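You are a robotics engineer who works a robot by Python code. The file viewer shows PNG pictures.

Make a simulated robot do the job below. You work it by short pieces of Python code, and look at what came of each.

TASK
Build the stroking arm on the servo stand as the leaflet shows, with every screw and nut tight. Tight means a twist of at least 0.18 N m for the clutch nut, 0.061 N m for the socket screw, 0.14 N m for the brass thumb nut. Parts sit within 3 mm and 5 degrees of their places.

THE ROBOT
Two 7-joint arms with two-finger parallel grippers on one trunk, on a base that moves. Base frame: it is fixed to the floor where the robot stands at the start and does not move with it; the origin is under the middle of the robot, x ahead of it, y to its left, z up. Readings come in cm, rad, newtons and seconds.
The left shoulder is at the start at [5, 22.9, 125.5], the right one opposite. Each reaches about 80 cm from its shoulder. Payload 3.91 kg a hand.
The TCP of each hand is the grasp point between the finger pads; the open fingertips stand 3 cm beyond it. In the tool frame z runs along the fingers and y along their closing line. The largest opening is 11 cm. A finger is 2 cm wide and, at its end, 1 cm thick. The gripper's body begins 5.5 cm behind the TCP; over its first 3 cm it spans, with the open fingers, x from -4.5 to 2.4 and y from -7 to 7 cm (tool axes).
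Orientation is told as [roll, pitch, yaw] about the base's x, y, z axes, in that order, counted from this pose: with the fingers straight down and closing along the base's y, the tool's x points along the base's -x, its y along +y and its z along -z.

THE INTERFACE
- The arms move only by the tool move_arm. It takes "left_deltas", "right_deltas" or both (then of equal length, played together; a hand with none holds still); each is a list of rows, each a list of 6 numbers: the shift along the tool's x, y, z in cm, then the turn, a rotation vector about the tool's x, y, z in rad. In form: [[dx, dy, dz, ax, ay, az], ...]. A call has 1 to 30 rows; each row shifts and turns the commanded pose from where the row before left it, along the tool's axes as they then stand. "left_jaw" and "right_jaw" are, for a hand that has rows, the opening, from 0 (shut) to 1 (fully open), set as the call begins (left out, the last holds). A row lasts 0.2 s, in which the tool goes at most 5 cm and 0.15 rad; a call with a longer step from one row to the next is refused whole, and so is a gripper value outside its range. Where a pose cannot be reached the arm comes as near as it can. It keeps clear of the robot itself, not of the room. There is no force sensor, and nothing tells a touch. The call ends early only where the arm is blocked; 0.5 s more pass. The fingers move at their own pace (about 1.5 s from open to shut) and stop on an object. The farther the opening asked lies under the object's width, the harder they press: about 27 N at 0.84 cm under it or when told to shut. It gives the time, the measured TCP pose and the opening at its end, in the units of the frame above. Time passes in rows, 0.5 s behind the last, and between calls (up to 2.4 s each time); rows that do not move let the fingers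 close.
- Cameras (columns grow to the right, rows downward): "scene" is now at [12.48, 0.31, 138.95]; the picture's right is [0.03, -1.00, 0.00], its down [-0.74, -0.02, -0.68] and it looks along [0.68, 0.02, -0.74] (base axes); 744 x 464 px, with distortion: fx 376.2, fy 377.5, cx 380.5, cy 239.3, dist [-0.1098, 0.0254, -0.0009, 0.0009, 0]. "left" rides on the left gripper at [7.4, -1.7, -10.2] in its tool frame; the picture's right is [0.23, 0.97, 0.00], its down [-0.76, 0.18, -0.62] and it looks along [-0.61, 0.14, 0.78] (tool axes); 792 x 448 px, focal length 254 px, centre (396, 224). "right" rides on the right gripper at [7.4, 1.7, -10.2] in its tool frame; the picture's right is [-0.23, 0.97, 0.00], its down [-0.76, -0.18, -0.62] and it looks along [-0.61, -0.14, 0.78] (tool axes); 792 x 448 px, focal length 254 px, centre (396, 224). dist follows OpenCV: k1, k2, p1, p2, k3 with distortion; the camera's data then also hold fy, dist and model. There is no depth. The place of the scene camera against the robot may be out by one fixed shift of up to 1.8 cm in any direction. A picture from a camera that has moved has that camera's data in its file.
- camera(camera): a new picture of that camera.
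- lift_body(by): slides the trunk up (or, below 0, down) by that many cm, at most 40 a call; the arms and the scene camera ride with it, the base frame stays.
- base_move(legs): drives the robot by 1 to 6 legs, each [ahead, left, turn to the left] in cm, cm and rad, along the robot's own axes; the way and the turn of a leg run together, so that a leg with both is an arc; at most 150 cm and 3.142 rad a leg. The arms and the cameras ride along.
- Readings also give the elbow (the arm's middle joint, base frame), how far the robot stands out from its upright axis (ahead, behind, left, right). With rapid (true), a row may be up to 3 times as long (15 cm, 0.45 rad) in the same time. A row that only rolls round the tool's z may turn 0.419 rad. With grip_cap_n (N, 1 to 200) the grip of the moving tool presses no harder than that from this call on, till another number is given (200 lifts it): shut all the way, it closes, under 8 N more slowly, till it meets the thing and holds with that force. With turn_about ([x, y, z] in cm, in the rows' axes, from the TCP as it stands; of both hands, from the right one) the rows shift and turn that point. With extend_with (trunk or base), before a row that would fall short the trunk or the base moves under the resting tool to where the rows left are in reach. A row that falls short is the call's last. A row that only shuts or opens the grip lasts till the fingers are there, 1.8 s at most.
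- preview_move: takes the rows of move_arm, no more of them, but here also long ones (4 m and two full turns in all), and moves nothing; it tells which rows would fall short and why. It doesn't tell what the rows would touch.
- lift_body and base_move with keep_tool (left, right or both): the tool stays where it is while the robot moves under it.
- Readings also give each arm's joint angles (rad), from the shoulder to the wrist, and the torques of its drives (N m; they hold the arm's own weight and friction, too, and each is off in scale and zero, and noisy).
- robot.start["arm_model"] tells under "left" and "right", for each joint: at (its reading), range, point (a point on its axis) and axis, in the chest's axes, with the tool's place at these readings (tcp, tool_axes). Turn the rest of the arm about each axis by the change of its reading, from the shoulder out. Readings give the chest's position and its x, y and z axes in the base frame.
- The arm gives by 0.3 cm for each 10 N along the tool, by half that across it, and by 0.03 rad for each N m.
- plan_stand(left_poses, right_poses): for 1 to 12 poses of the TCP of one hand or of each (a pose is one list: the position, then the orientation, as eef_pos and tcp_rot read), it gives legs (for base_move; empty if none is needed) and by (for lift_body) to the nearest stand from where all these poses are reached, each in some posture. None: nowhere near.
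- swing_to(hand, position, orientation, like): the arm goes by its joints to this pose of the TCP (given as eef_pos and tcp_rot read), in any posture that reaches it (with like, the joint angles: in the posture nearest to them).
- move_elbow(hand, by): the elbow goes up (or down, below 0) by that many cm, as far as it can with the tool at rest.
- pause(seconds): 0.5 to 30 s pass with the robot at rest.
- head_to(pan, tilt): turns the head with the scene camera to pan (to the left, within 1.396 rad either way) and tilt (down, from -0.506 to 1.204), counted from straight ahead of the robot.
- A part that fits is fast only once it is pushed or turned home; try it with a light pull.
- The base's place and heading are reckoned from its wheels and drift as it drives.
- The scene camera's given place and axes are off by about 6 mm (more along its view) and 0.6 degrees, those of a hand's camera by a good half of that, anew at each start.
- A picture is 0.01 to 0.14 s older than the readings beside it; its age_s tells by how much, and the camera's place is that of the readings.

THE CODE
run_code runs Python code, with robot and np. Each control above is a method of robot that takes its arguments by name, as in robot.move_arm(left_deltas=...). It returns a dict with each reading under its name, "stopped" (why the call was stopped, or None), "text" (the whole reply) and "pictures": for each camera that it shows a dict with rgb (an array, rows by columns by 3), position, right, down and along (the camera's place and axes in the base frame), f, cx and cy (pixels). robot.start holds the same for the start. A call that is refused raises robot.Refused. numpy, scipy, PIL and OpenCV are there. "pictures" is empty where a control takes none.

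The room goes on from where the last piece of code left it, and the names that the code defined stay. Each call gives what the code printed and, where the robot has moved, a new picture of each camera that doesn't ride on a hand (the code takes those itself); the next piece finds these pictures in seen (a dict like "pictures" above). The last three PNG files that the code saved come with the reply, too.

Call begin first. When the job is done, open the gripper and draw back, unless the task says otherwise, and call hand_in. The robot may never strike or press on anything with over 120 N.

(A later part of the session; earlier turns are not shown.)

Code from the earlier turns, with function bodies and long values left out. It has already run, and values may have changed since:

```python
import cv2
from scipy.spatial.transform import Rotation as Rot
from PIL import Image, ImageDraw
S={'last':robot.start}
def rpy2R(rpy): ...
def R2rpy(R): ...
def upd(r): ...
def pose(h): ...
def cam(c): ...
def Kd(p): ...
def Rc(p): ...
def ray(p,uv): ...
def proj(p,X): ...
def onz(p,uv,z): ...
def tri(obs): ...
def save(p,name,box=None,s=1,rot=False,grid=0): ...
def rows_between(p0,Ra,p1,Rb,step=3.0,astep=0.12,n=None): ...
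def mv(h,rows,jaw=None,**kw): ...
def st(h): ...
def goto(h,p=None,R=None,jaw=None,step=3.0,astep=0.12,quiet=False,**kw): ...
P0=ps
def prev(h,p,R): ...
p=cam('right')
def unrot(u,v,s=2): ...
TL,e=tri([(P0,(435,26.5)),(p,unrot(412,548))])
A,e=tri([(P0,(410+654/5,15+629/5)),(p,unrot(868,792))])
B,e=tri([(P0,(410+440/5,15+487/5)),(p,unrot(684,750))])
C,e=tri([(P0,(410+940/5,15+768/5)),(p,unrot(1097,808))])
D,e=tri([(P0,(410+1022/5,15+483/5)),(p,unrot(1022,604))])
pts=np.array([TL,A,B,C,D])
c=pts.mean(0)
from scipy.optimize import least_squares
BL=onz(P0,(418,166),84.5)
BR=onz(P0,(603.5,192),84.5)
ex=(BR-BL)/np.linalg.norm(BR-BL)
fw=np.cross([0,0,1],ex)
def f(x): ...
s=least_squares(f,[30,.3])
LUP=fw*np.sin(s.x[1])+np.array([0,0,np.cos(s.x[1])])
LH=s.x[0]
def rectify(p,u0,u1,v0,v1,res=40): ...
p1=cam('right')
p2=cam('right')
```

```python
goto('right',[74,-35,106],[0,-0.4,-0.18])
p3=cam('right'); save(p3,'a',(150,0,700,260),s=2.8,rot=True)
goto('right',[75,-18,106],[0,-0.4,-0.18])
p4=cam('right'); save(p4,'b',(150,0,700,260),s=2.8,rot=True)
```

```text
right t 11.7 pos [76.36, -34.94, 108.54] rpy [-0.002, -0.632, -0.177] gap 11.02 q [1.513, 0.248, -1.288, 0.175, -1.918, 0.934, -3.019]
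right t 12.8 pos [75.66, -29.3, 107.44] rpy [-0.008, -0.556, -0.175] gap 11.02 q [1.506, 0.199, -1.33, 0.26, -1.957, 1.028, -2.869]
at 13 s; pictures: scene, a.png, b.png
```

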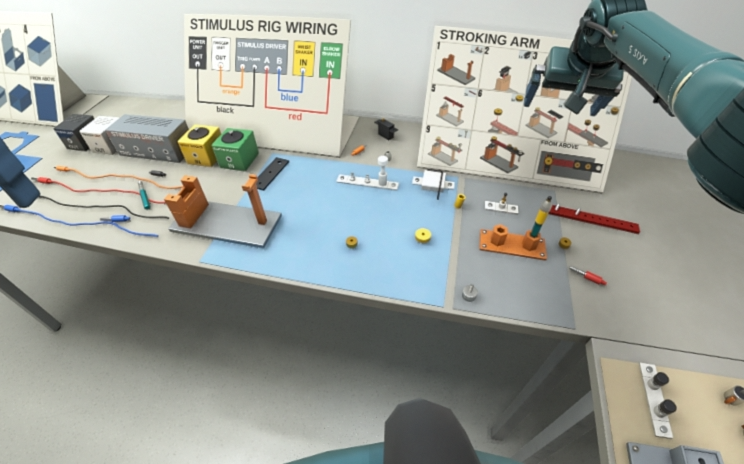

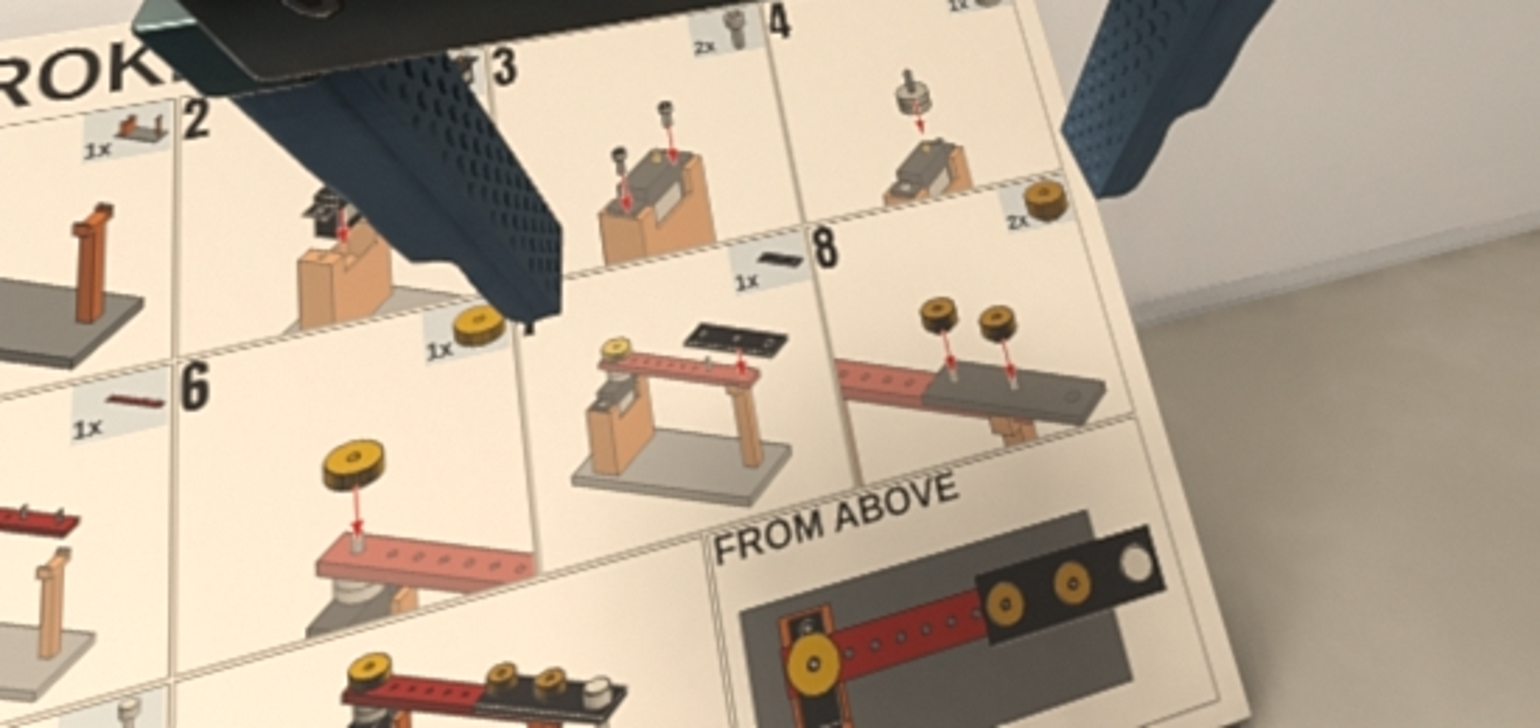

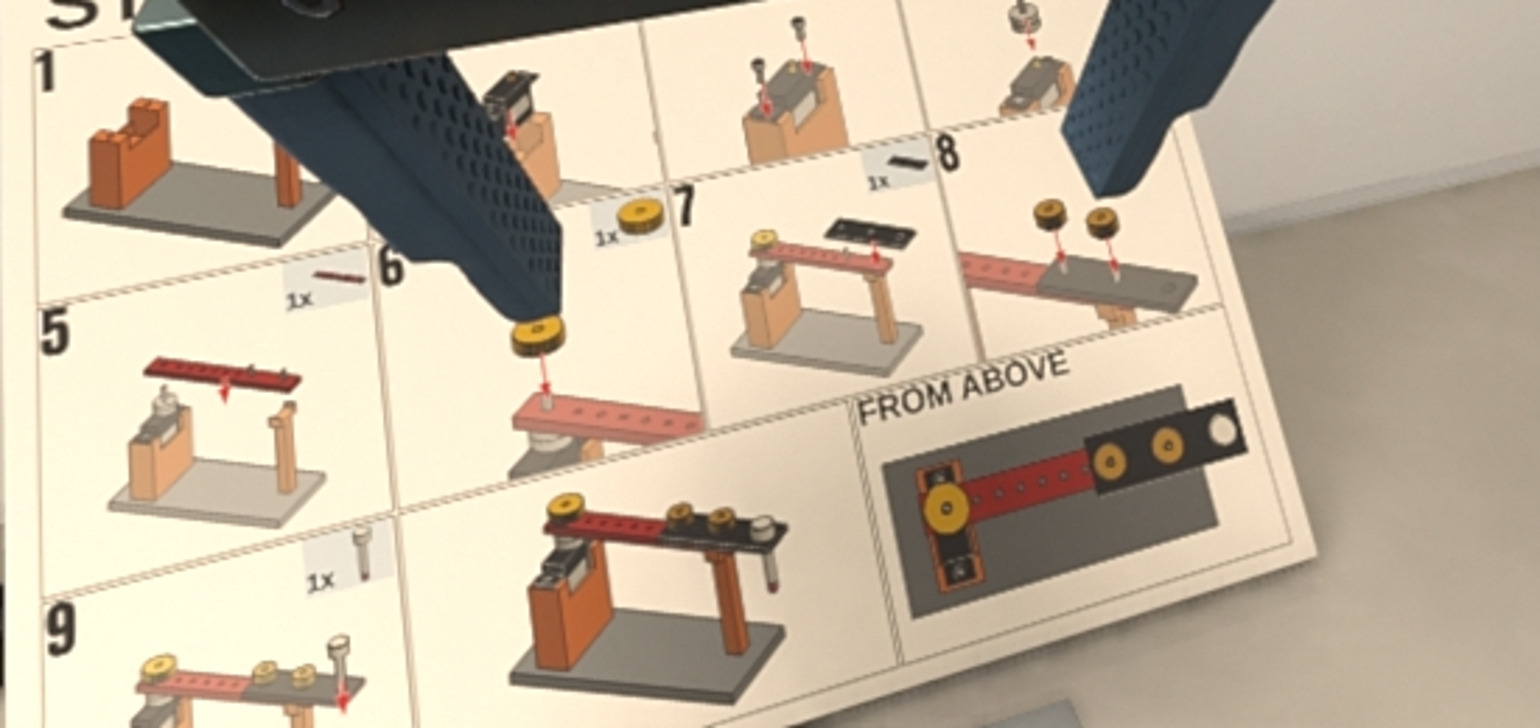

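```python
print(S['last']['text'][:300])
def goto(h,p=None,R=None,jaw=None,step=3.0,astep=0.12,quiet=False,**kw):
    p0,Ra=pose(h)
    p=p0 if p is None else np.array(p,float)
    if R is None: R=Ra
    R=np.array(R,float)
    if R.shape==(3,): R=rpy2R(R)
    r=mv(h,rows_between(p0,Ra,p,R,step,astep),jaw,**kw)
    p1,Rb=pose(h); ea=Rot.from_matrix(Rb.T@R).magnitude()
    if np.linalg.norm(p1-p)>0.6 or ea>0.04: print('!! OFF',p1-p,ea,r['text'].split('\nt:')[0][:300] if not r['text'].startswith('t:') else r['text'][-300:])
    if not quiet: st(h)
    return r
goto('right',[65,-29,117],[0,-0.4,-0.18])
goto('right',[38,-32,120],[0,0,-0.18])
ims=[]
for pan,tilt in [(-0.9,1.1),(0,1.2),(0.9,1.1)]:
    upd(robot.head_to(pan=pan,tilt=tilt)); q=cam('scene'); ims.append(q)
save(np.vstack([q['rgb'] for q in ims]),'a')
upd(robot.head_to(pan=0,tilt=0.83))
```

```text
t: 12.8
left_eef_pos: [34.98, 39.97, 120.09]
left_tcp_rot: [0.0, -0.001, 0.001]
left_finger_gap: 11.01
left_joint angles: [1.702, 1.435, -1.257, 1.97, -1.372, 1.967, -2.562]
left_joint torques: [6.99, -1.33, 5.68, -1.01, -0.02, -0.01, 0.01]
left_elbow: [10.86, 53.21, 127.06]
right_eef_pos: [75.66, -
right t 14.3 pos [65.09, -29.1, 116.99] rpy [0.008, -0.402, -0.185] gap 11.02 q [1.613, 0.635, -1.333, 1.131, -1.897, 1.499, -2.489]
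right t 16.8 pos [38.02, -31.95, 120.31] rpy [-0.001, -0.001, -0.183] gap 11.02 q [1.653, 1.199, -1.208, 1.988, -1.354, 1.957, -2.122]
at 23 s; pictures: scene, a.png
```

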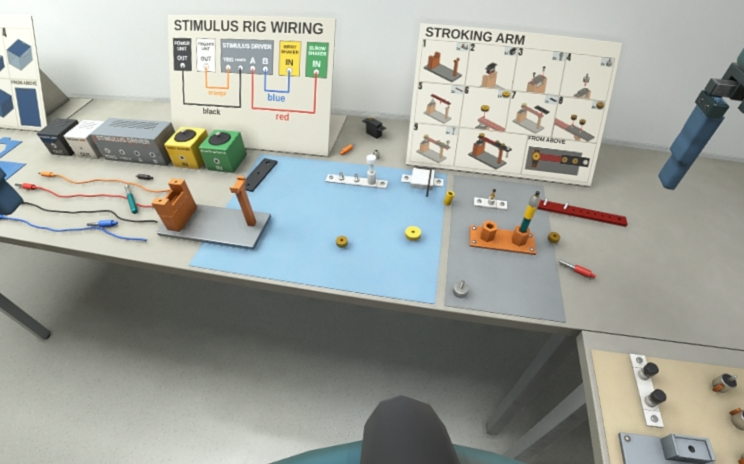

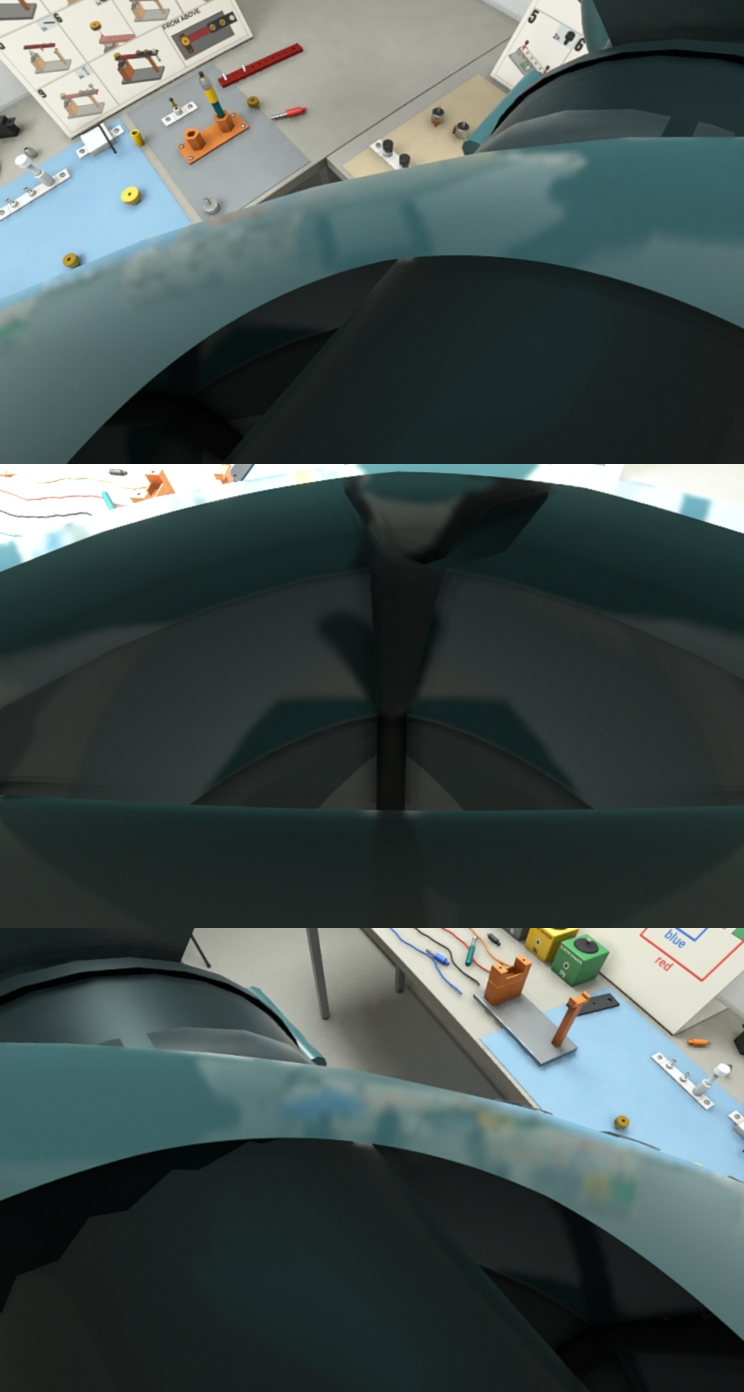

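```python
prev('left',[40,42,118],[0,0.7,0.6])
goto('left',[42,42,118],[0,0.6,0.6])
q=cam('left'); save(q,'a',s=1.6,rot=True); print(S['last']['text'])
```

```text
every row is in reach
left t 25.3 pos [42.09, 42.0, 117.85] rpy [-0.002, 0.601, 0.598] gap 11.01 q [2.096, 1.019, -2.161, 1.18, -0.873, 2.012, -2.375]
t: 25.3
left_eef_pos: [42.09, 42.0, 117.85]
left_tcp_rot: [-0.002, 0.601, 0.598]
left_finger_gap: 11.01
left_joint angles: [2.096, 1.019, -2.161, 1.18, -0.873, 2.012, -2.375]
left_joint torques: [11.13, -4.51, 6.03, -1.41, 0.28, 0.42, -0.03]
left_elbow: [20.72, 48.45, 133.56]
right_eef_pos: [37.87, -31.84, 120.17]
right_tcp_rot: [-0.001, -0.001, -0.181]
right_finger_gap: 11.02
right_joint angles: [1.655, 1.196, -1.208, 1.984, -1.353, 1.96, -2.121]
right_joint torques: [7.22, 0.77, 7.07, -0.75, -0.02, 0.25, -0.05]
right_elbow: [18.24, -51.14, 127.46]
left joints allow a turn about the tool's z of: [0.524, -5.411]
trunk travel left (down, up): [-47.7, 2.6]
robot x, y, heading: [-0.17, -0.54, -0.001]
stands out: [55.7, 29.5, 55.1, 57.8]
chest position: [0.05, 0.01, 125.74]
chest axes: [[1.0, 0.0, 0.0002], [0.0, 1.0, 0.0], [-0.0002, 0.0, 1.0]]
head pan, tilt: [0.0, 0.831]
at 25 s; pictures: scene, a.png
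```

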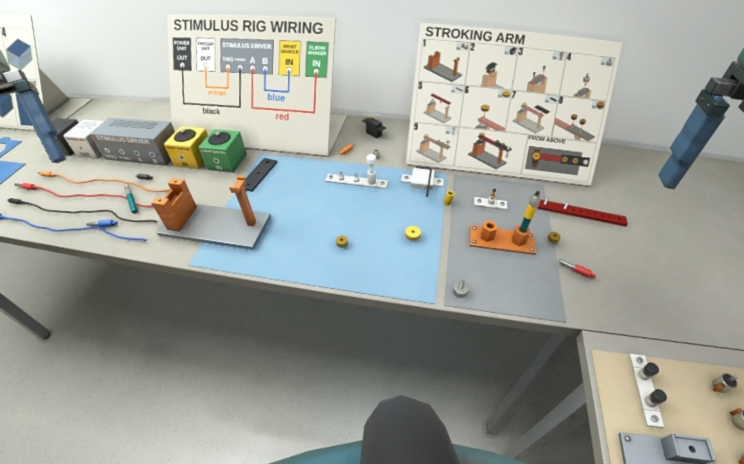

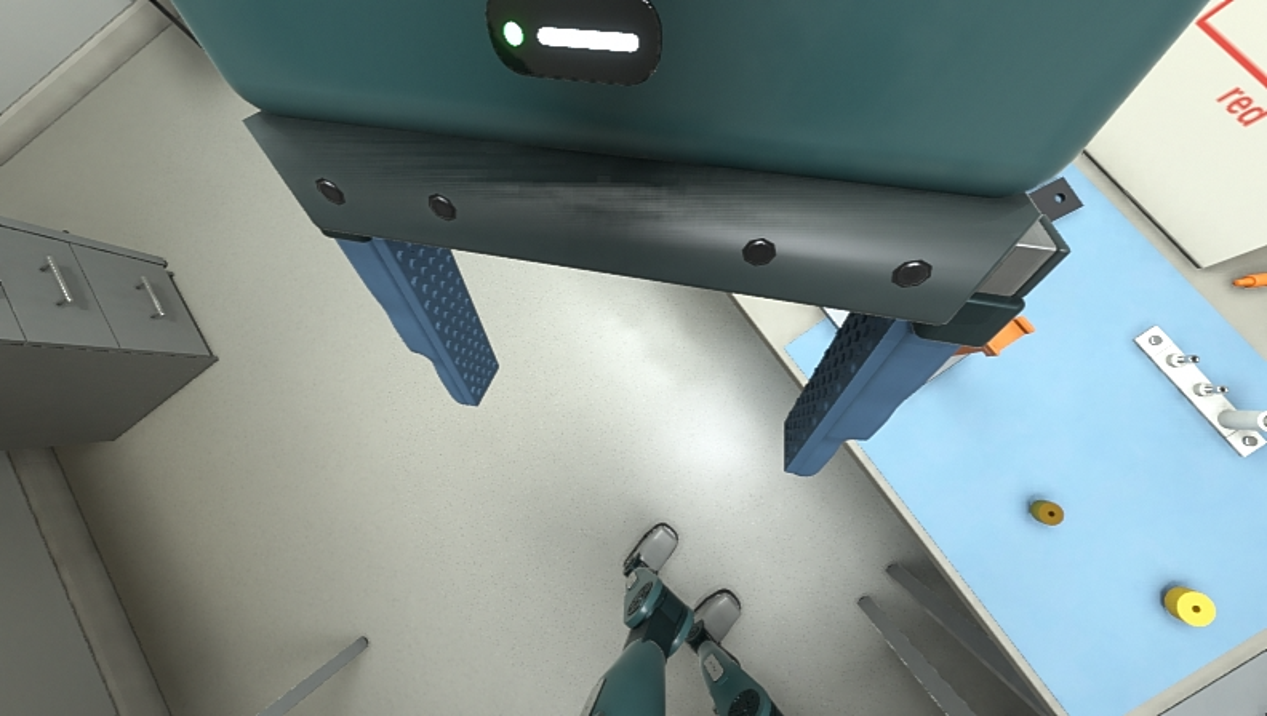

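```python
goto('left',[36,36,118],[0,0,0])
goto('right',[36,-30,118],[0,0,0])
r=upd(robot.base_move(legs=[[0,10,0],[0,0,-0.18],[19,8,0]])); print(r['text'])
```

```text
left t 27.3 pos [35.78, 35.98, 118.12] rpy [0.002, 0.001, -0.007] gap 11.01 q [2.365, 1.346, -2.059, 2.033, -1.295, 1.758, -2.477]
right t 28.0 pos [36.06, -29.81, 118.05] rpy [-0.005, -0.001, 0.003] gap 11.02 q [1.609, 1.211, -1.206, 2.098, -1.351, 1.909, -2.217]
t: 31.8
left_eef_pos: [61.68, 43.47, 118.02]
left_tcp_rot: [0.002, 0.004, -0.185]
left_finger_gap: 11.01
left_joint angles: [2.363, 1.344, -2.059, 2.032, -1.292, 1.758, -2.475]
left_joint torques: [7.41, -5.89, 5.84, -1.3, 0.04, 0.01, 0.0]
left_elbow: [41.03, 64.45, 131.14]
right_eef_pos: [49.86, -21.53, 118.05]
right_tcp_rot: [-0.002, 0.001, -0.179]
right_finger_gap: 11.02
right_joint angles: [1.609, 1.215, -1.206, 2.098, -1.351, 1.909, -2.217]
right_joint torques: [7.76, 0.58, 7.9, -0.71, 0.04, 0.25, -0.07]
right_elbow: [27.86, -39.18, 126.68]
trunk travel left (down, up): [-47.5, 2.8]
robot x, y, heading: [19.45, 14.56, -0.179]
stands out: [40.9, 29.5, 59.3, 58.0]
chest position: [19.76, 14.5, 125.47]
chest axes: [[0.9839, -0.179, -0.0005], [0.179, 0.9839, -0.0001], [0.0006, 0.0, 1.0]]
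head pan, tilt: [0.0, 0.831]
at 32 s; pictures: scene
```

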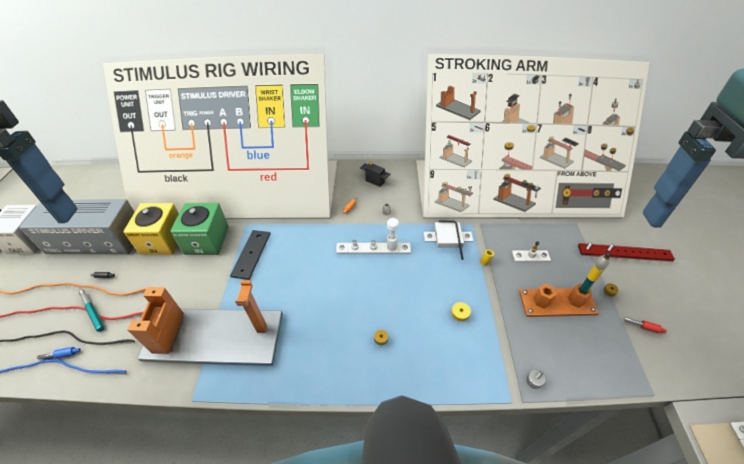

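```python
WO=np.array([19.45,14.56,0]); WR=Rot.from_euler('z',-0.179).as_matrix()
def toW(p): return WR.T@(np.array(p,float)-WO)
def fromW(p): return WR@np.array(p,float)+WO
def pose(h):
    r=S['last']; return toW(r[h+'_eef_pos']), WR.T@rpy2R(r[h+'_tcp_rot'])
def picW(p):
    q=dict(p); q['position']=toW(p['position'])
    for k in('right','down','along'): q[k]=WR.T@np.array(p[k],float)
    return q
def cam(c):
    r=robot.camera(camera=c); upd(r); q=picW(r['pictures'][c]); q['name']=c
    if c!='scene' : q['tcp']=pose(c); q['q']=S['last'][c+'_joint angles']
    return q
def st(h):
    r=S['last']; p,R=pose(h); print(h,'t',r['t'],'pos',p,'rpy',R2rpy(R),'gap',r[h+'_finger_gap'],'q',r[h+'_joint angles'])
print(robot.camera(camera='left').keys())
def camtool(q):
    p,R=q['tcp']; return R.T@(q['position']-p), Rot.from_matrix(R.T@Rc(q)).as_rotvec()
for rows in [[[0]*6]]*4+[[[0.1,0,0,0,0,0]]]*3+[[[-0.05,0,0,0,0,0]]]*4:
    mv('left',rows); q=cam('left'); print(rows[0][0],q['tcp'][0],R2rpy(q['tcp'][1]),q['position'],Rot.from_matrix(Rc(q)).as_rotvec()*1000,camtool(q)[0],S['last']['chest position'])
```

```text
dict_keys(['stopped', 'text', 'taken', 'pictures'])
0 [ 36.367  35.97  118.06 ] [ 0.002  0.004 -0.006] [ 28.925  34.135 128.28 ] [1644.492 2057.879  716.353] [  7.472  -1.859 -10.194] [19.71, 14.5, 125.48]
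0 [ 36.404  35.987 118.05 ] [ 0.002  0.004 -0.006] [ 28.962  34.152 128.27 ] [1644.478 2058.107  716.108] [  7.472  -1.859 -10.194] [19.75, 14.51, 125.48]
0 [ 36.414  35.988 118.05 ] [ 0.002  0.004 -0.006] [ 28.972  34.154 128.26 ] [1644.519 2058.122  715.994] [  7.472  -1.859 -10.184] [19.76, 14.51, 125.48]
0 [ 36.404  35.987 118.05 ] [ 0.002  0.004 -0.006] [ 28.962  34.152 128.27 ] [1644.495 2058.128  716.08 ] [  7.472  -1.859 -10.194] [19.76, 14.51, 125.48]
0.1 [ 36.261  35.879 118.08 ] [ 0.002  0.004 -0.006] [ 28.837  34.058 128.29 ] [1641.819 2059.796  720.712] [  7.454  -1.845 -10.184] [19.76, 14.51, 125.48]
0.1 [ 36.201  35.93  118.06 ] [ 0.002  0.004 -0.006] [ 28.894  34.079 128.26 ] [1643.319 2060.751  716.994] [  7.337  -1.874 -10.175] [19.75, 14.51, 125.48]
0.1 [ 36.022  35.907 118.07 ] [ 0.002  0.004 -0.006] [ 28.634  34.113 128.31 ] [1643.888 2057.542  719.668] [  7.419  -1.818 -10.214] [19.76, 14.51, 125.48]
-0.05 [ 36.032  35.909 118.07 ] [ 0.002  0.004 -0.006] [ 28.636  34.103 128.31 ] [1643.868 2057.378  719.762] [  7.427  -1.83  -10.214] [19.76, 14.5, 125.48]
-0.05 [ 36.143  35.97  118.13 ] [ 0.002  0.004 -0.006] [ 28.792  34.081 128.3  ] [1644.155 2058.415  716.916] [  7.38   -1.913 -10.144] [19.76, 14.5, 125.48]
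-0.05 [ 36.143  35.97  118.12 ] [ 0.002  0.004 -0.006] [ 28.792  34.081 128.3  ] [1644.155 2058.415  716.916] [  7.38   -1.913 -10.154] [19.75, 14.51, 125.48]
-0.05 [ 36.242  35.927 117.97 ] [ 0.002  0.004 -0.006] [ 28.913  34.143 128.33 ] [1643.276 2057.266  718.128] [  7.36   -1.807 -10.334] [19.76, 14.51, 125.48]
at 36 s; pictures: scene
```

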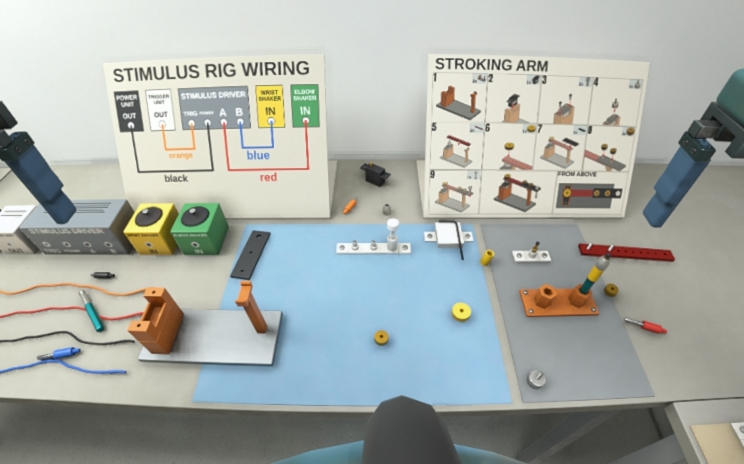

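```python
def T(p,R): M=np.eye(4);M[:3,:3]=R;M[:3,3]=p;return M
TR={}
def epoch(h): TR[h]={'A':np.eye(4),'obs':[(np.eye(4),T(*pose(h)))],'T0':T(*pose(h))}
def refit(h):
    t=TR[h]; obs=t['obs'][-40:]; T0=t['T0']; Tc=T0@t['A']; Ai=np.linalg.inv(t['A'])
    rel=[Ai@A for A,M in obs]
    def f(x):
        X=Tc@T(x[:3],Rot.from_rotvec(x[3:]).as_matrix()); out=[]
        for B,(A,M) in zip(rel,obs):
            Y=X@B; out+=list((Y[:3,3]-M[:3,3])/0.06)+list(Rot.from_matrix(Y[:3,:3].T@M[:3,:3]).as_rotvec()/0.003)
        return np.array(out)
    x=least_squares(f,np.zeros(6),loss='soft_l1').x
    t['T0']=Tc@T(x[:3],Rot.from_rotvec(x[3:]).as_matrix())@Ai
def cmd(h):
    X=TR[h]['T0']@TR[h]['A']; return X[:3,3].copy(),X[:3,:3].copy()
def dev(h):
    p,R=pose(h);c,C=cmd(h); return p-c, Rot.from_matrix(R@C.T).as_rotvec()
def mv(h,rows,jaw=None,free=False,**kw):
    r=None
    for i in range(0,len(rows),30):
        a={h+'_deltas':[[float(x) for x in w] for w in rows[i:i+30]]}
        if jaw is not None and i==0: a[h+'_jaw']=float(jaw)
        r=upd(robot.move_arm(**a,**kw))
        for w in rows[i:i+30]: TR[h]['A']=TR[h]['A']@T(w[:3],Rot.from_rotvec(w[3:]).as_matrix())
        extra=[k for k in r if k not in KEYS]
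        if extra: print('extra',{k:r[k] for k in extra})
        d,a=dev(h)
        if r['stopped'] or np.linalg.norm(d)>1.0 or np.linalg.norm(a)>0.1:
            print('!! STOPPED/SHORT',r['stopped'],d,a); epoch(h); S['bad']=True; return r
    if free: TR[h]['obs'].append((TR[h]['A'].copy(),T(*pose(h)))); refit(h)
    return r
KEYS=set(S['last'].keys())|set(robot.start.keys())|{"left joints allow a turn about the tool's z of","right joints allow a turn about the tool's z of"}
def asR(R): 
    R=np.array(R,float); return rpy2R(R) if R.shape==(3,) else R
def goto(h,p=None,R=None,jaw=None,step=3.0,astep=0.12,quiet=False,free=True,hold=0,**kw):
    p0,Ra=cmd(h); S['bad']=False
    p=p0 if p is None else np.array(p,float)
    R=Ra if R is None else asR(R)
    r=mv(h,rows_between(p0,Ra,p,R,step,astep)+[[0]*6]*hold,jaw,free=free,**kw)
    if not quiet: st(h)
    if S['bad']: raise RuntimeError('move fell short')
    return r
def st(h):
    r=S['last']; p,R=pose(h); d,a=dev(h); print(h[0],'t',r['t'],'pos',p.round(2),'rpy',R2rpy(R),'dev',d.round(2),a,'gap',r[h+'_finger_gap'],'q',np.round(r[h+'_joint angles'],2))
def prev(h,p,R):
    p0,Ra=cmd(h)
    r=robot.preview_move(**{h+'_deltas':rows_between(p0,Ra,np.array(p,float),asR(R),6,0.2)})
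    print(r['text']); return r
epoch('left');epoch('right')
P1=cam('scene')
for n,uv,z in [('servo',(376,176),86),('screw1',(355,244),86),('screw2',(373,244),86),('brush',(393,224),90),('key',(459,235),87),('yellow',(461,310),86),('brass1',(381,337),86),('brass2',(611,289),86),('hub',(536,379),85.5),('arm0',(580,249),85),('arm1',(674,256),85),('plate0',(261,232),85),('plate1',(241,277),85),('standFL',(139,359),85.5),('standFR',(273,362),85.5),('standBR',(281,311),85.5),('holder',(545,293),87),('edge',(380,410),84.5),('wall',(376,160),84.5),('leafletL',(420,218),84.5),('wiringR',(330,218),84.5)]: print(n,onz(P1,uv,z))
save(P1,'a',(320,140,690,410),4)
```

```text
servo [80.517  0.842 86.   ]
screw1 [60.03   4.667 86.   ]
screw2 [60.025  1.271 86.   ]
brush [61.339 -2.432 90.   ]
key [ 61.378 -15.041  87.   ]
yellow [ 45.54  -13.313  86.   ]
brass1 [40.754 -0.184 86.   ]
brass2 [ 49.268 -40.804  86.   ]
hub [ 33.812 -23.006  85.5  ]
arm0 [ 59.483 -39.095  85.   ]
arm1 [ 57.498 -58.345  85.   ]
plate0 [64.134 23.764 85.   ]
plate1 [52.962 25.095 85.   ]
standFL [36.491 37.596 85.5  ]
standFR [36.703 16.121 85.5  ]
standBR [45.656 16.374 85.5  ]
holder [ 48.003 -27.881  87.   ]
edge [30.085 -0.012 84.5  ]
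wall [88.699  0.911 84.5  ]
leafletL [68.525 -8.329 84.5  ]
wiringR [68.563 10.308 84.5  ]
at 36 s; pictures: a.png
```

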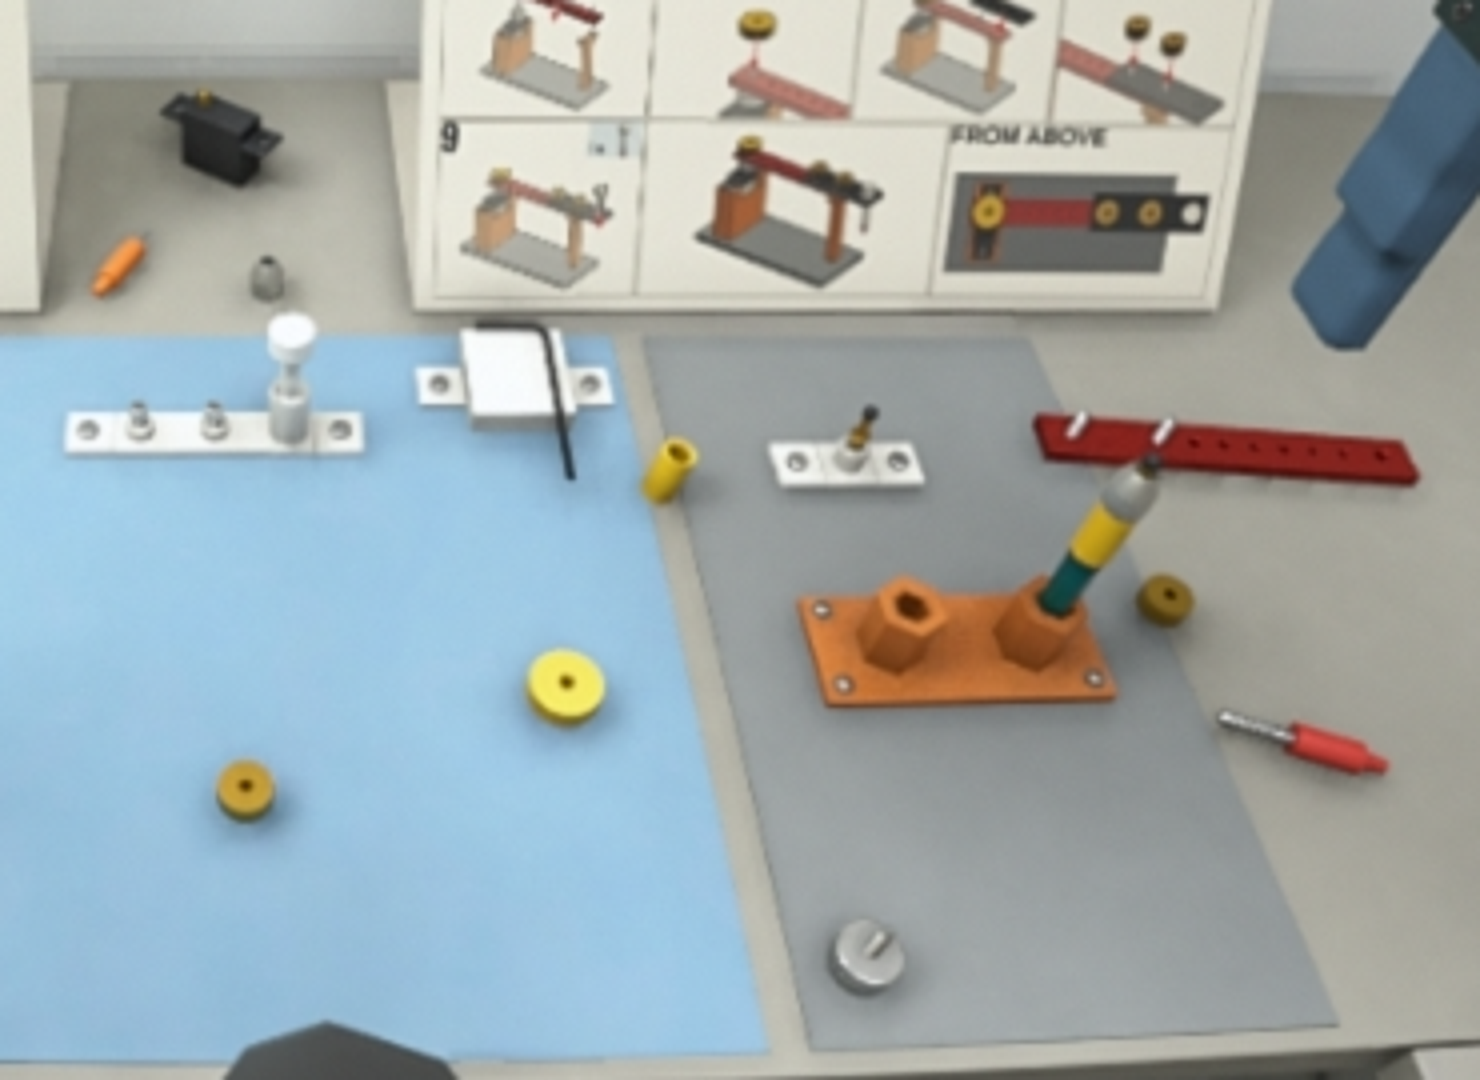

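```python
CAL={'left':[],'right':[]}
def snap(h,tag=None):
    q=cam(h); q['cmd']=cmd(h); q['tag']=tag; q['A']=TR[h]['A'].copy(); q['tr']=TR[h]; return q
for p,r in [([48,-8,108],[0,0,0]),([56,-6,101],[0,-0.2,0]),([58,2,99],[0,-0.3,0.3]),([60,-13,99],[0,-0.3,0])]:
    goto('right',p,r); CAL['right'].append(snap('right'))
for i,n in zip([1,2,3],'abc'): save(CAL['right'][i],n,(150,0,700,260),s=2.8,rot=True)
```

```text
r t 38.0 pos [ 48.02  -8.   107.91] rpy [-0.004  0.003  0.   ] dev [ 0.02  0.01 -0.01] [-0.002  0.002  0.   ] gap 11.02 q [ 1.48  0.44 -1.41  1.6  -1.65  1.7  -1.99]
r t 39.4 pos [ 56.1   -6.09 101.05] rpy [ 0.003 -0.203 -0.002] dev [ 0.05 -0.06  0.01] [ 0.002 -0.001 -0.   ] gap 11.02 q [ 1.4   0.31 -1.51  1.35 -1.9   1.44 -2.1 ]
r t 40.5 pos [58.12  1.95 99.05] rpy [-0.002 -0.303  0.301] dev [ 0.08 -0.03  0.03] [-0.001 -0.002  0.001] gap 11.02 q [ 1.38  0.11 -1.55  1.15 -1.96  1.28 -2.37]
r t 42.2 pos [ 60.11 -12.95  98.99] rpy [ 0.005 -0.301 -0.002] dev [ 0.08  0.04 -0.01] [ 0.004 -0.001 -0.001] gap 11.02 q [ 1.38  0.44 -1.54  1.31 -1.96  1.29 -2.23]
at 42 s; pictures: scene, a.png, b.png, c.png
```

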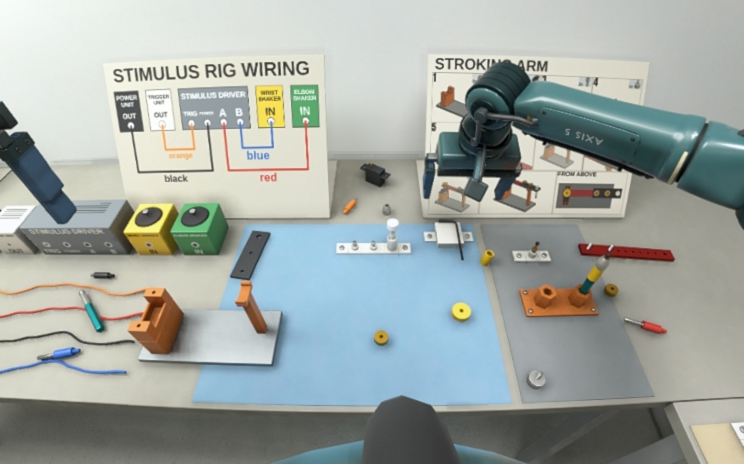

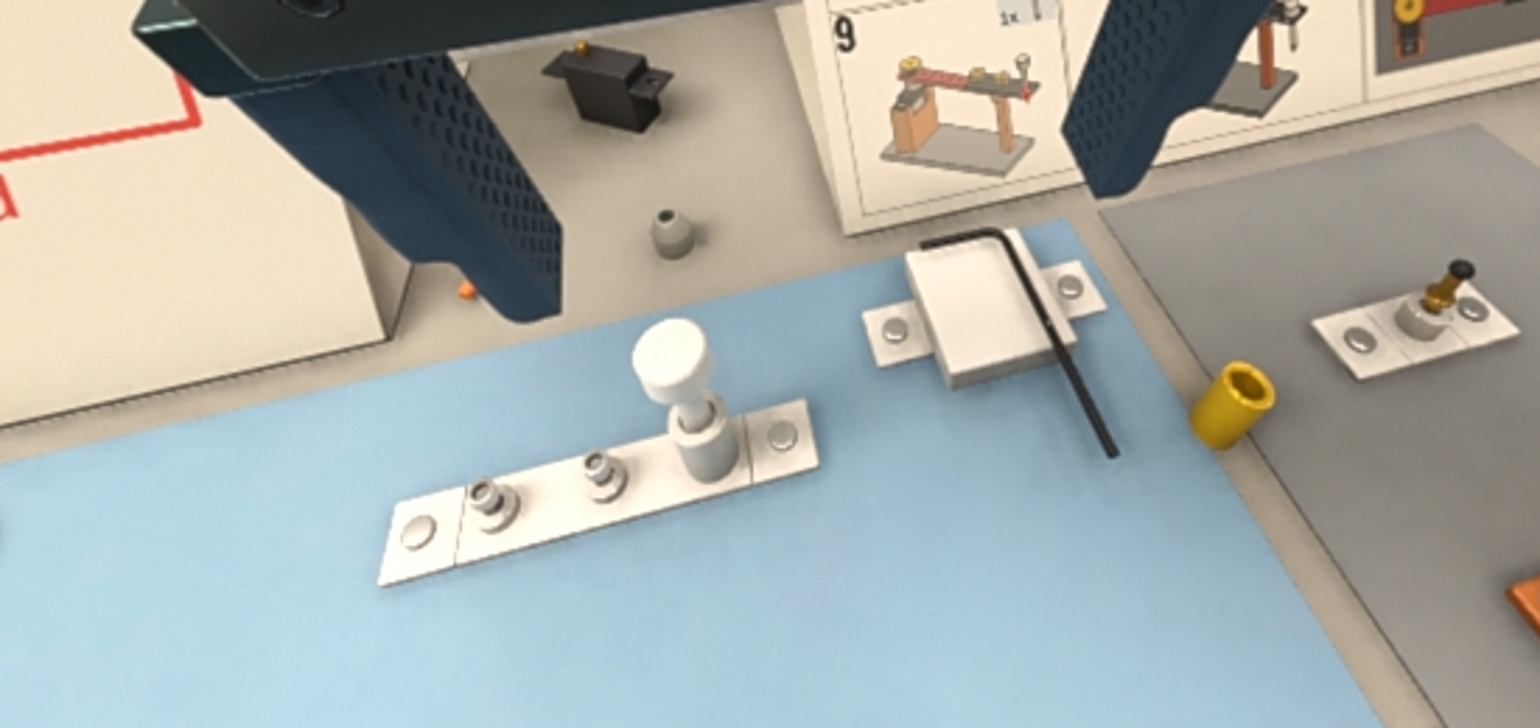

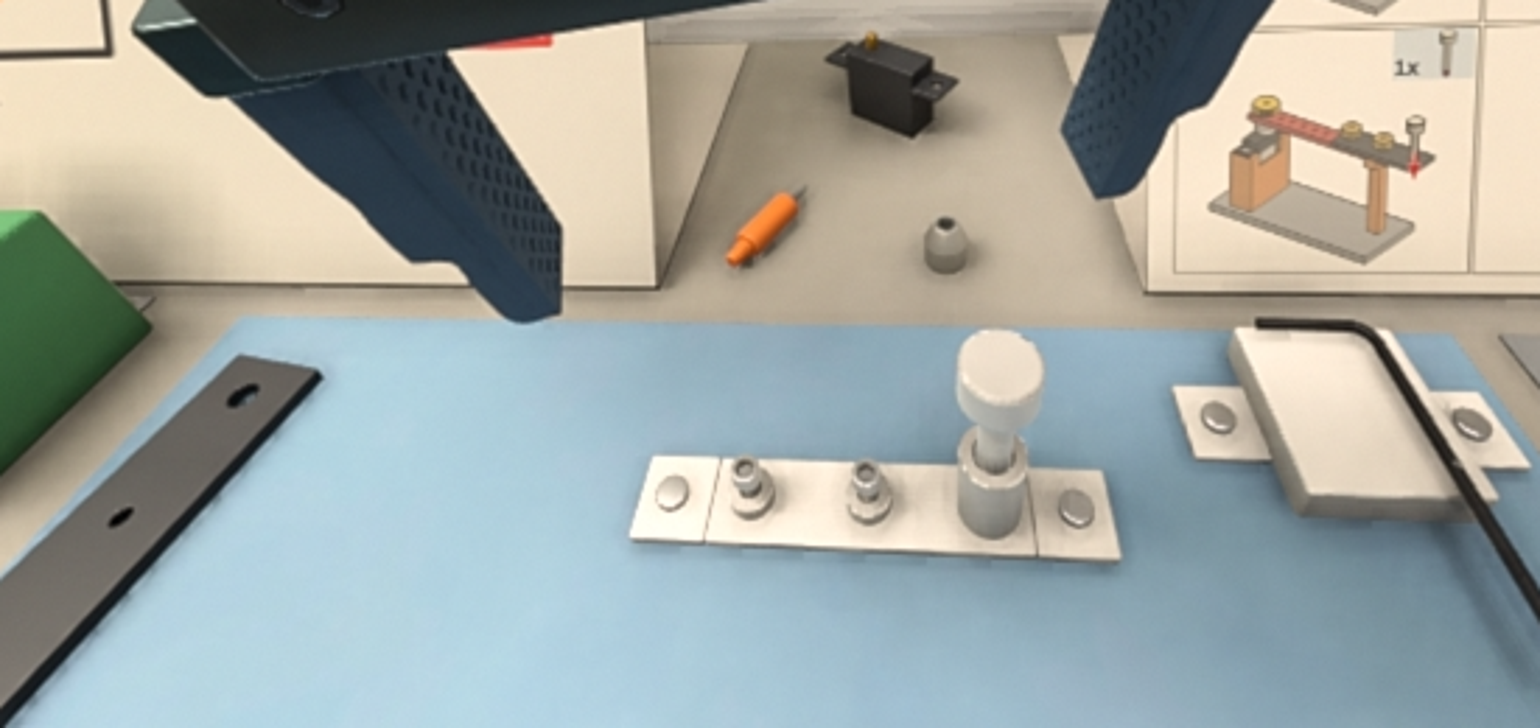

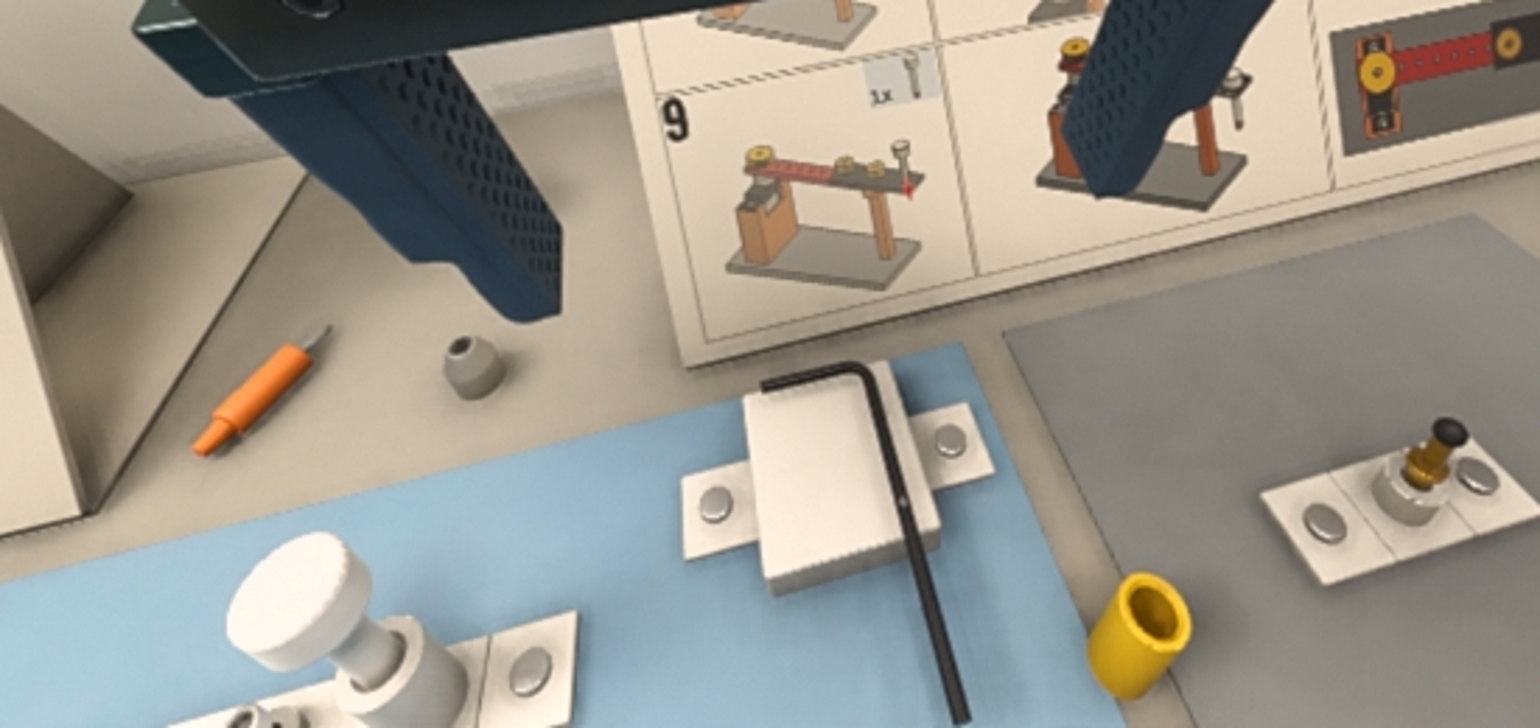

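```python
goto('right',[55,-10,104],[0,-0.1,0])
for p,r in [([52,-6,100],[0,0,0.7]),([50,-4,101],[0,0,1.4]),([50,-6,103],[0,0.1,2.1]),([48,-6,104],[0,0,1.0]),([46,-6,100],[0,0,0.2]),([48,-8,103],[0,-0.1,-0.5]),([50,-6,106],[0.3,-0.3,-0.2]),([50,-6,106],[-0.3,-0.3,0.3])]:
    goto('right',p,r); CAL['right'].append(snap('right'))
goto('right',[40,-28,115],[0,0,0])
def sheet(ps,name,cols=3,box=(0,0,792,280),s=0.66,rot=True):
    ims=[np.array(save(q,'/tmp/x',box,s,rot)) for q in ps]
    while len(ims)%cols: ims.append(ims[0]*0)
    Image.fromarray(np.vstack([np.hstack(ims[i:i+cols]) for i in range(0,len(ims),cols)])).save(name+'.png')
sheet(CAL['right'],'a')
```

```text
r t 43.2 pos [ 55.09  -9.93 104.02] rpy [ 0.003 -0.106  0.   ] dev [0.07 0.05 0.02] [ 0.003 -0.005  0.   ] gap 11.02 q [ 1.46  0.41 -1.48  1.38 -1.76  1.53 -2.17]
r t 44.9 pos [52.11 -5.98 99.94] rpy [ 0.001 -0.004  0.704] dev [ 0.09  0.01 -0.05] [ 0.003 -0.002  0.004] gap 11.02 q [ 1.41  0.32 -1.54  1.35 -1.71  1.51 -2.81]
extra {'right hand out of reach, approached as far as the arm can': 'row 3 (row 3: joint 7 at its end (1 is at the shoulder); short by 0.4 cm and 0.105 rad)'}
!! STOPPED/SHORT None [ 1.289 -1.333 -0.69 ] [-0.    -0.001 -0.456]
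r t 45.9 pos [ 51.29  -5.33 100.31] rpy [-0.001  0.     0.944] dev [0. 0. 0.] [0. 0. 0.] gap 11.02 q [ 1.53  0.3  -1.71  1.38 -1.58  1.41 -3.  ]
Traceback (most recent call last):
  File "code16", line 4, in <module>
    goto('right',p,r); CAL['right'].append(snap('right'))
    ~~~~^^^^^^^^^^^^^
  File "code14", line 42, in goto
    if S['bad']: raise RuntimeError('move fell short')
                 ^^^^^^^^^^^^^^^^^^^^^^^^^^^^^^^^^^^^^
RuntimeError: move fell short
at 46 s; pictures: scene
```

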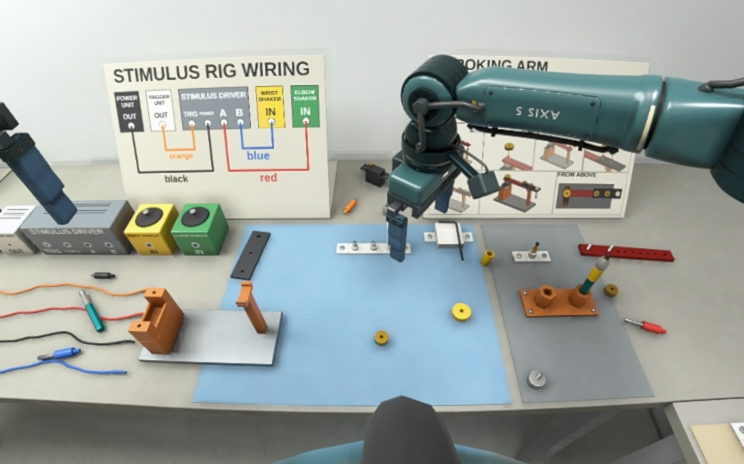

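```python
goto('left',[46,8,112],[0,0,0])
for p,r in [([48,0,108],[0,0,0]),([56,-3,101],[0,-0.2,-0.2]),([57,2,99],[0,-0.3,-0.3]),([52,-3,100],[0,0,-0.7]),([50,-3,101],[0,0,-1.4]),([50,-2,103],[0,0.1,-2.1]),([48,-3,104],[0,0,-1.0]),([46,-3,100],[0,0,-0.2]),([48,0,103],[0,-0.1,0.4]),([50,-3,106],[-0.3,-0.3,0.2]),([50,-3,106],[0.3,-0.3,-0.3])]:
    goto('left',p,r); CAL['left'].append(snap('left'))
goto('left',[46,10,112],[0,0,0])
sheet(CAL['left'],'a')
```

```text
l t 48.8 pos [ 45.96   7.89 112.07] rpy [-0.004 -0.001  0.001] dev [-0.01 -0.05 -0.  ] [-0.002 -0.001  0.002] gap 11.01 q [ 2.01  0.42 -1.96  1.69 -1.18  1.34 -2.  ]
extra {'left hand out of reach, approached as far as the arm can': 'row 3 (row 3: the arm would meet the other arm; short by 2.3 cm and 0.0 rad)'}
!! STOPPED/SHORT None [-1.076  4.415  2.27 ] [-0.004  0.002 -0.007]
l t 49.9 pos [ 46.92   4.42 110.27] rpy [-0.004  0.002 -0.007] dev [0. 0. 0.] [0. 0. 0.] gap 10.7 q [ 1.97  0.3  -1.97  1.58 -1.18  1.31 -2.  ]
Traceback (most recent call last):
  File "code17", line 4, in <module>
    goto('left',p,r); CAL['left'].append(snap('left'))
    ~~~~^^^^^^^^^^^^
  File "code14", line 42, in goto
    if S['bad']: raise RuntimeError('move fell short')
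                 ^^^^^^^^^^^^^^^^^^^^^^^^^^^^^^^^^^^^^
RuntimeError: move fell short
at 50 s; pictures: scene
```

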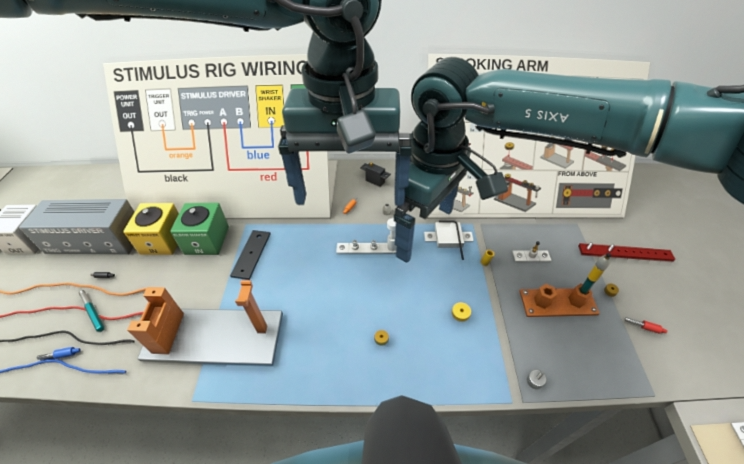

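```python
goto('left',[46,12,112],[0,0,0],step=2)
goto('left',[40,28,115],[0,0,0])
print(S['last']['left_finger_gap'],S['last']['right_finger_gap']); st('right')
for p,r in [([48,-6,104],[0,0,0.8]),([46,-6,100],[0,0,0.2]),([48,-8,103],[0,-0.1,-0.5]),([50,-8,103],[0,0,-1.2]),([50,-8,104],[0,0,-1.9]),([50,-6,106],[0.3,-0.3,-0.2]),([50,-6,106],[-0.3,-0.3,0.3])]:
    goto('right',p,r); CAL['right'].append(snap('right'))
goto('right',[40,-28,115],[0,0,0])
def sheet(ps,name,cols=3,box=(0,0,792,280),s=0.66,rot=True):
    ims=[np.array(save(q,'/tmp/x',box,s,rot)) for q in ps]
    while len(ims)%cols: ims.append(ims[0]*0)
    Image.fromarray(np.vstack([np.hstack(ims[i:i+cols]) for i in range(0,len(ims),cols)])).save(name+'.png')
sheet(CAL['right'],'a')
```

```text
l t 51.2 pos [ 46.06  11.51 111.63] rpy [ 0.003 -0.001  0.006] dev [ 0.04 -0.24 -0.19] [ 0.002 -0.     0.004] gap 10.99 q [ 2.02  0.52 -1.99  1.74 -1.21  1.34 -2.05]
l t 52.8 pos [ 39.96  27.75 115.02] rpy [ 0.002 -0.001  0.006] dev [ 0.01 -0.03  0.  ] [ 0.001 -0.001  0.003] gap 10.99 q [ 2.22  1.08 -2.06  2.02 -1.27  1.53 -2.27]
10.99 11.02
r t 52.8 pos [ 51.28  -5.22 100.35] rpy [-0.004 -0.002  0.951] dev [-0.01  0.11  0.04] [-0.    -0.004  0.007] gap 11.02 q [ 1.53  0.31 -1.71  1.38 -1.58  1.42 -3.01]
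r t 53.7 pos [ 47.89  -6.07 103.99] rpy [-0.004 -0.003  0.802] dev [-0.05 -0.03 -0.  ] [-0.    -0.002  0.001] gap 11.02 q [ 1.59  0.39 -1.68  1.58 -1.56  1.47 -2.76]
r t 55.4 pos [46.06 -5.8  99.99] rpy [-0.006  0.     0.203] dev [ 0.03  0.16 -0.01] [-0.004 -0.001  0.002] gap 11.02 q [ 1.56  0.39 -1.75  1.64 -1.6   1.39 -2.1 ]
r t 57.0 pos [ 48.04  -7.93 103.07] rpy [-0.001 -0.102 -0.502] dev [0.03 0.03 0.05] [-0.001 -0.001 -0.001] gap 11.02 q [ 1.61  0.43 -1.73  1.66 -1.65  1.44 -1.41]
r t 58.6 pos [ 50.07  -8.   103.03] rpy [-0.005  0.007 -1.204] dev [ 0.06 -0.    0.03] [ 0.004  0.006 -0.003] gap 11.02 q [ 1.57  0.41 -1.68  1.5  -1.55  1.46 -0.85]
r t 60.2 pos [ 50.02  -8.02 104.1 ] rpy [ 0.002  0.005 -1.899] dev [ 0.01 -0.02  0.09] [ 0.004 -0.003  0.001] gap 11.02 q [ 1.59  0.42 -1.67  1.52 -1.55  1.48 -0.15]
r t 63.7 pos [ 50.01  -6.   105.99] rpy [ 0.301 -0.299 -0.199] dev [ 0.01 -0.   -0.01] [0.001 0.001 0.001] gap 11.02 q [ 1.64  0.57 -1.72  1.83 -1.82  1.12 -1.66]
r t 65.3 pos [ 50.01  -6.05 106.01] rpy [-0.297 -0.294  0.304] dev [ 0.   -0.04  0.01] [0.001 0.006 0.004] gap 11.02 q [ 1.78  0.3  -1.88  1.7  -1.8   1.44 -1.97]
r t 67.8 pos [ 39.9  -27.92 115.12] rpy [0.002 0.004 0.002] dev [-0.09  0.06  0.1 ] [0.002 0.004 0.002] gap 11.02 q [ 1.95  1.12 -1.74  2.01 -1.35  1.66 -2.25]
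at 68 s; pictures: scene, x.png, a.png
```

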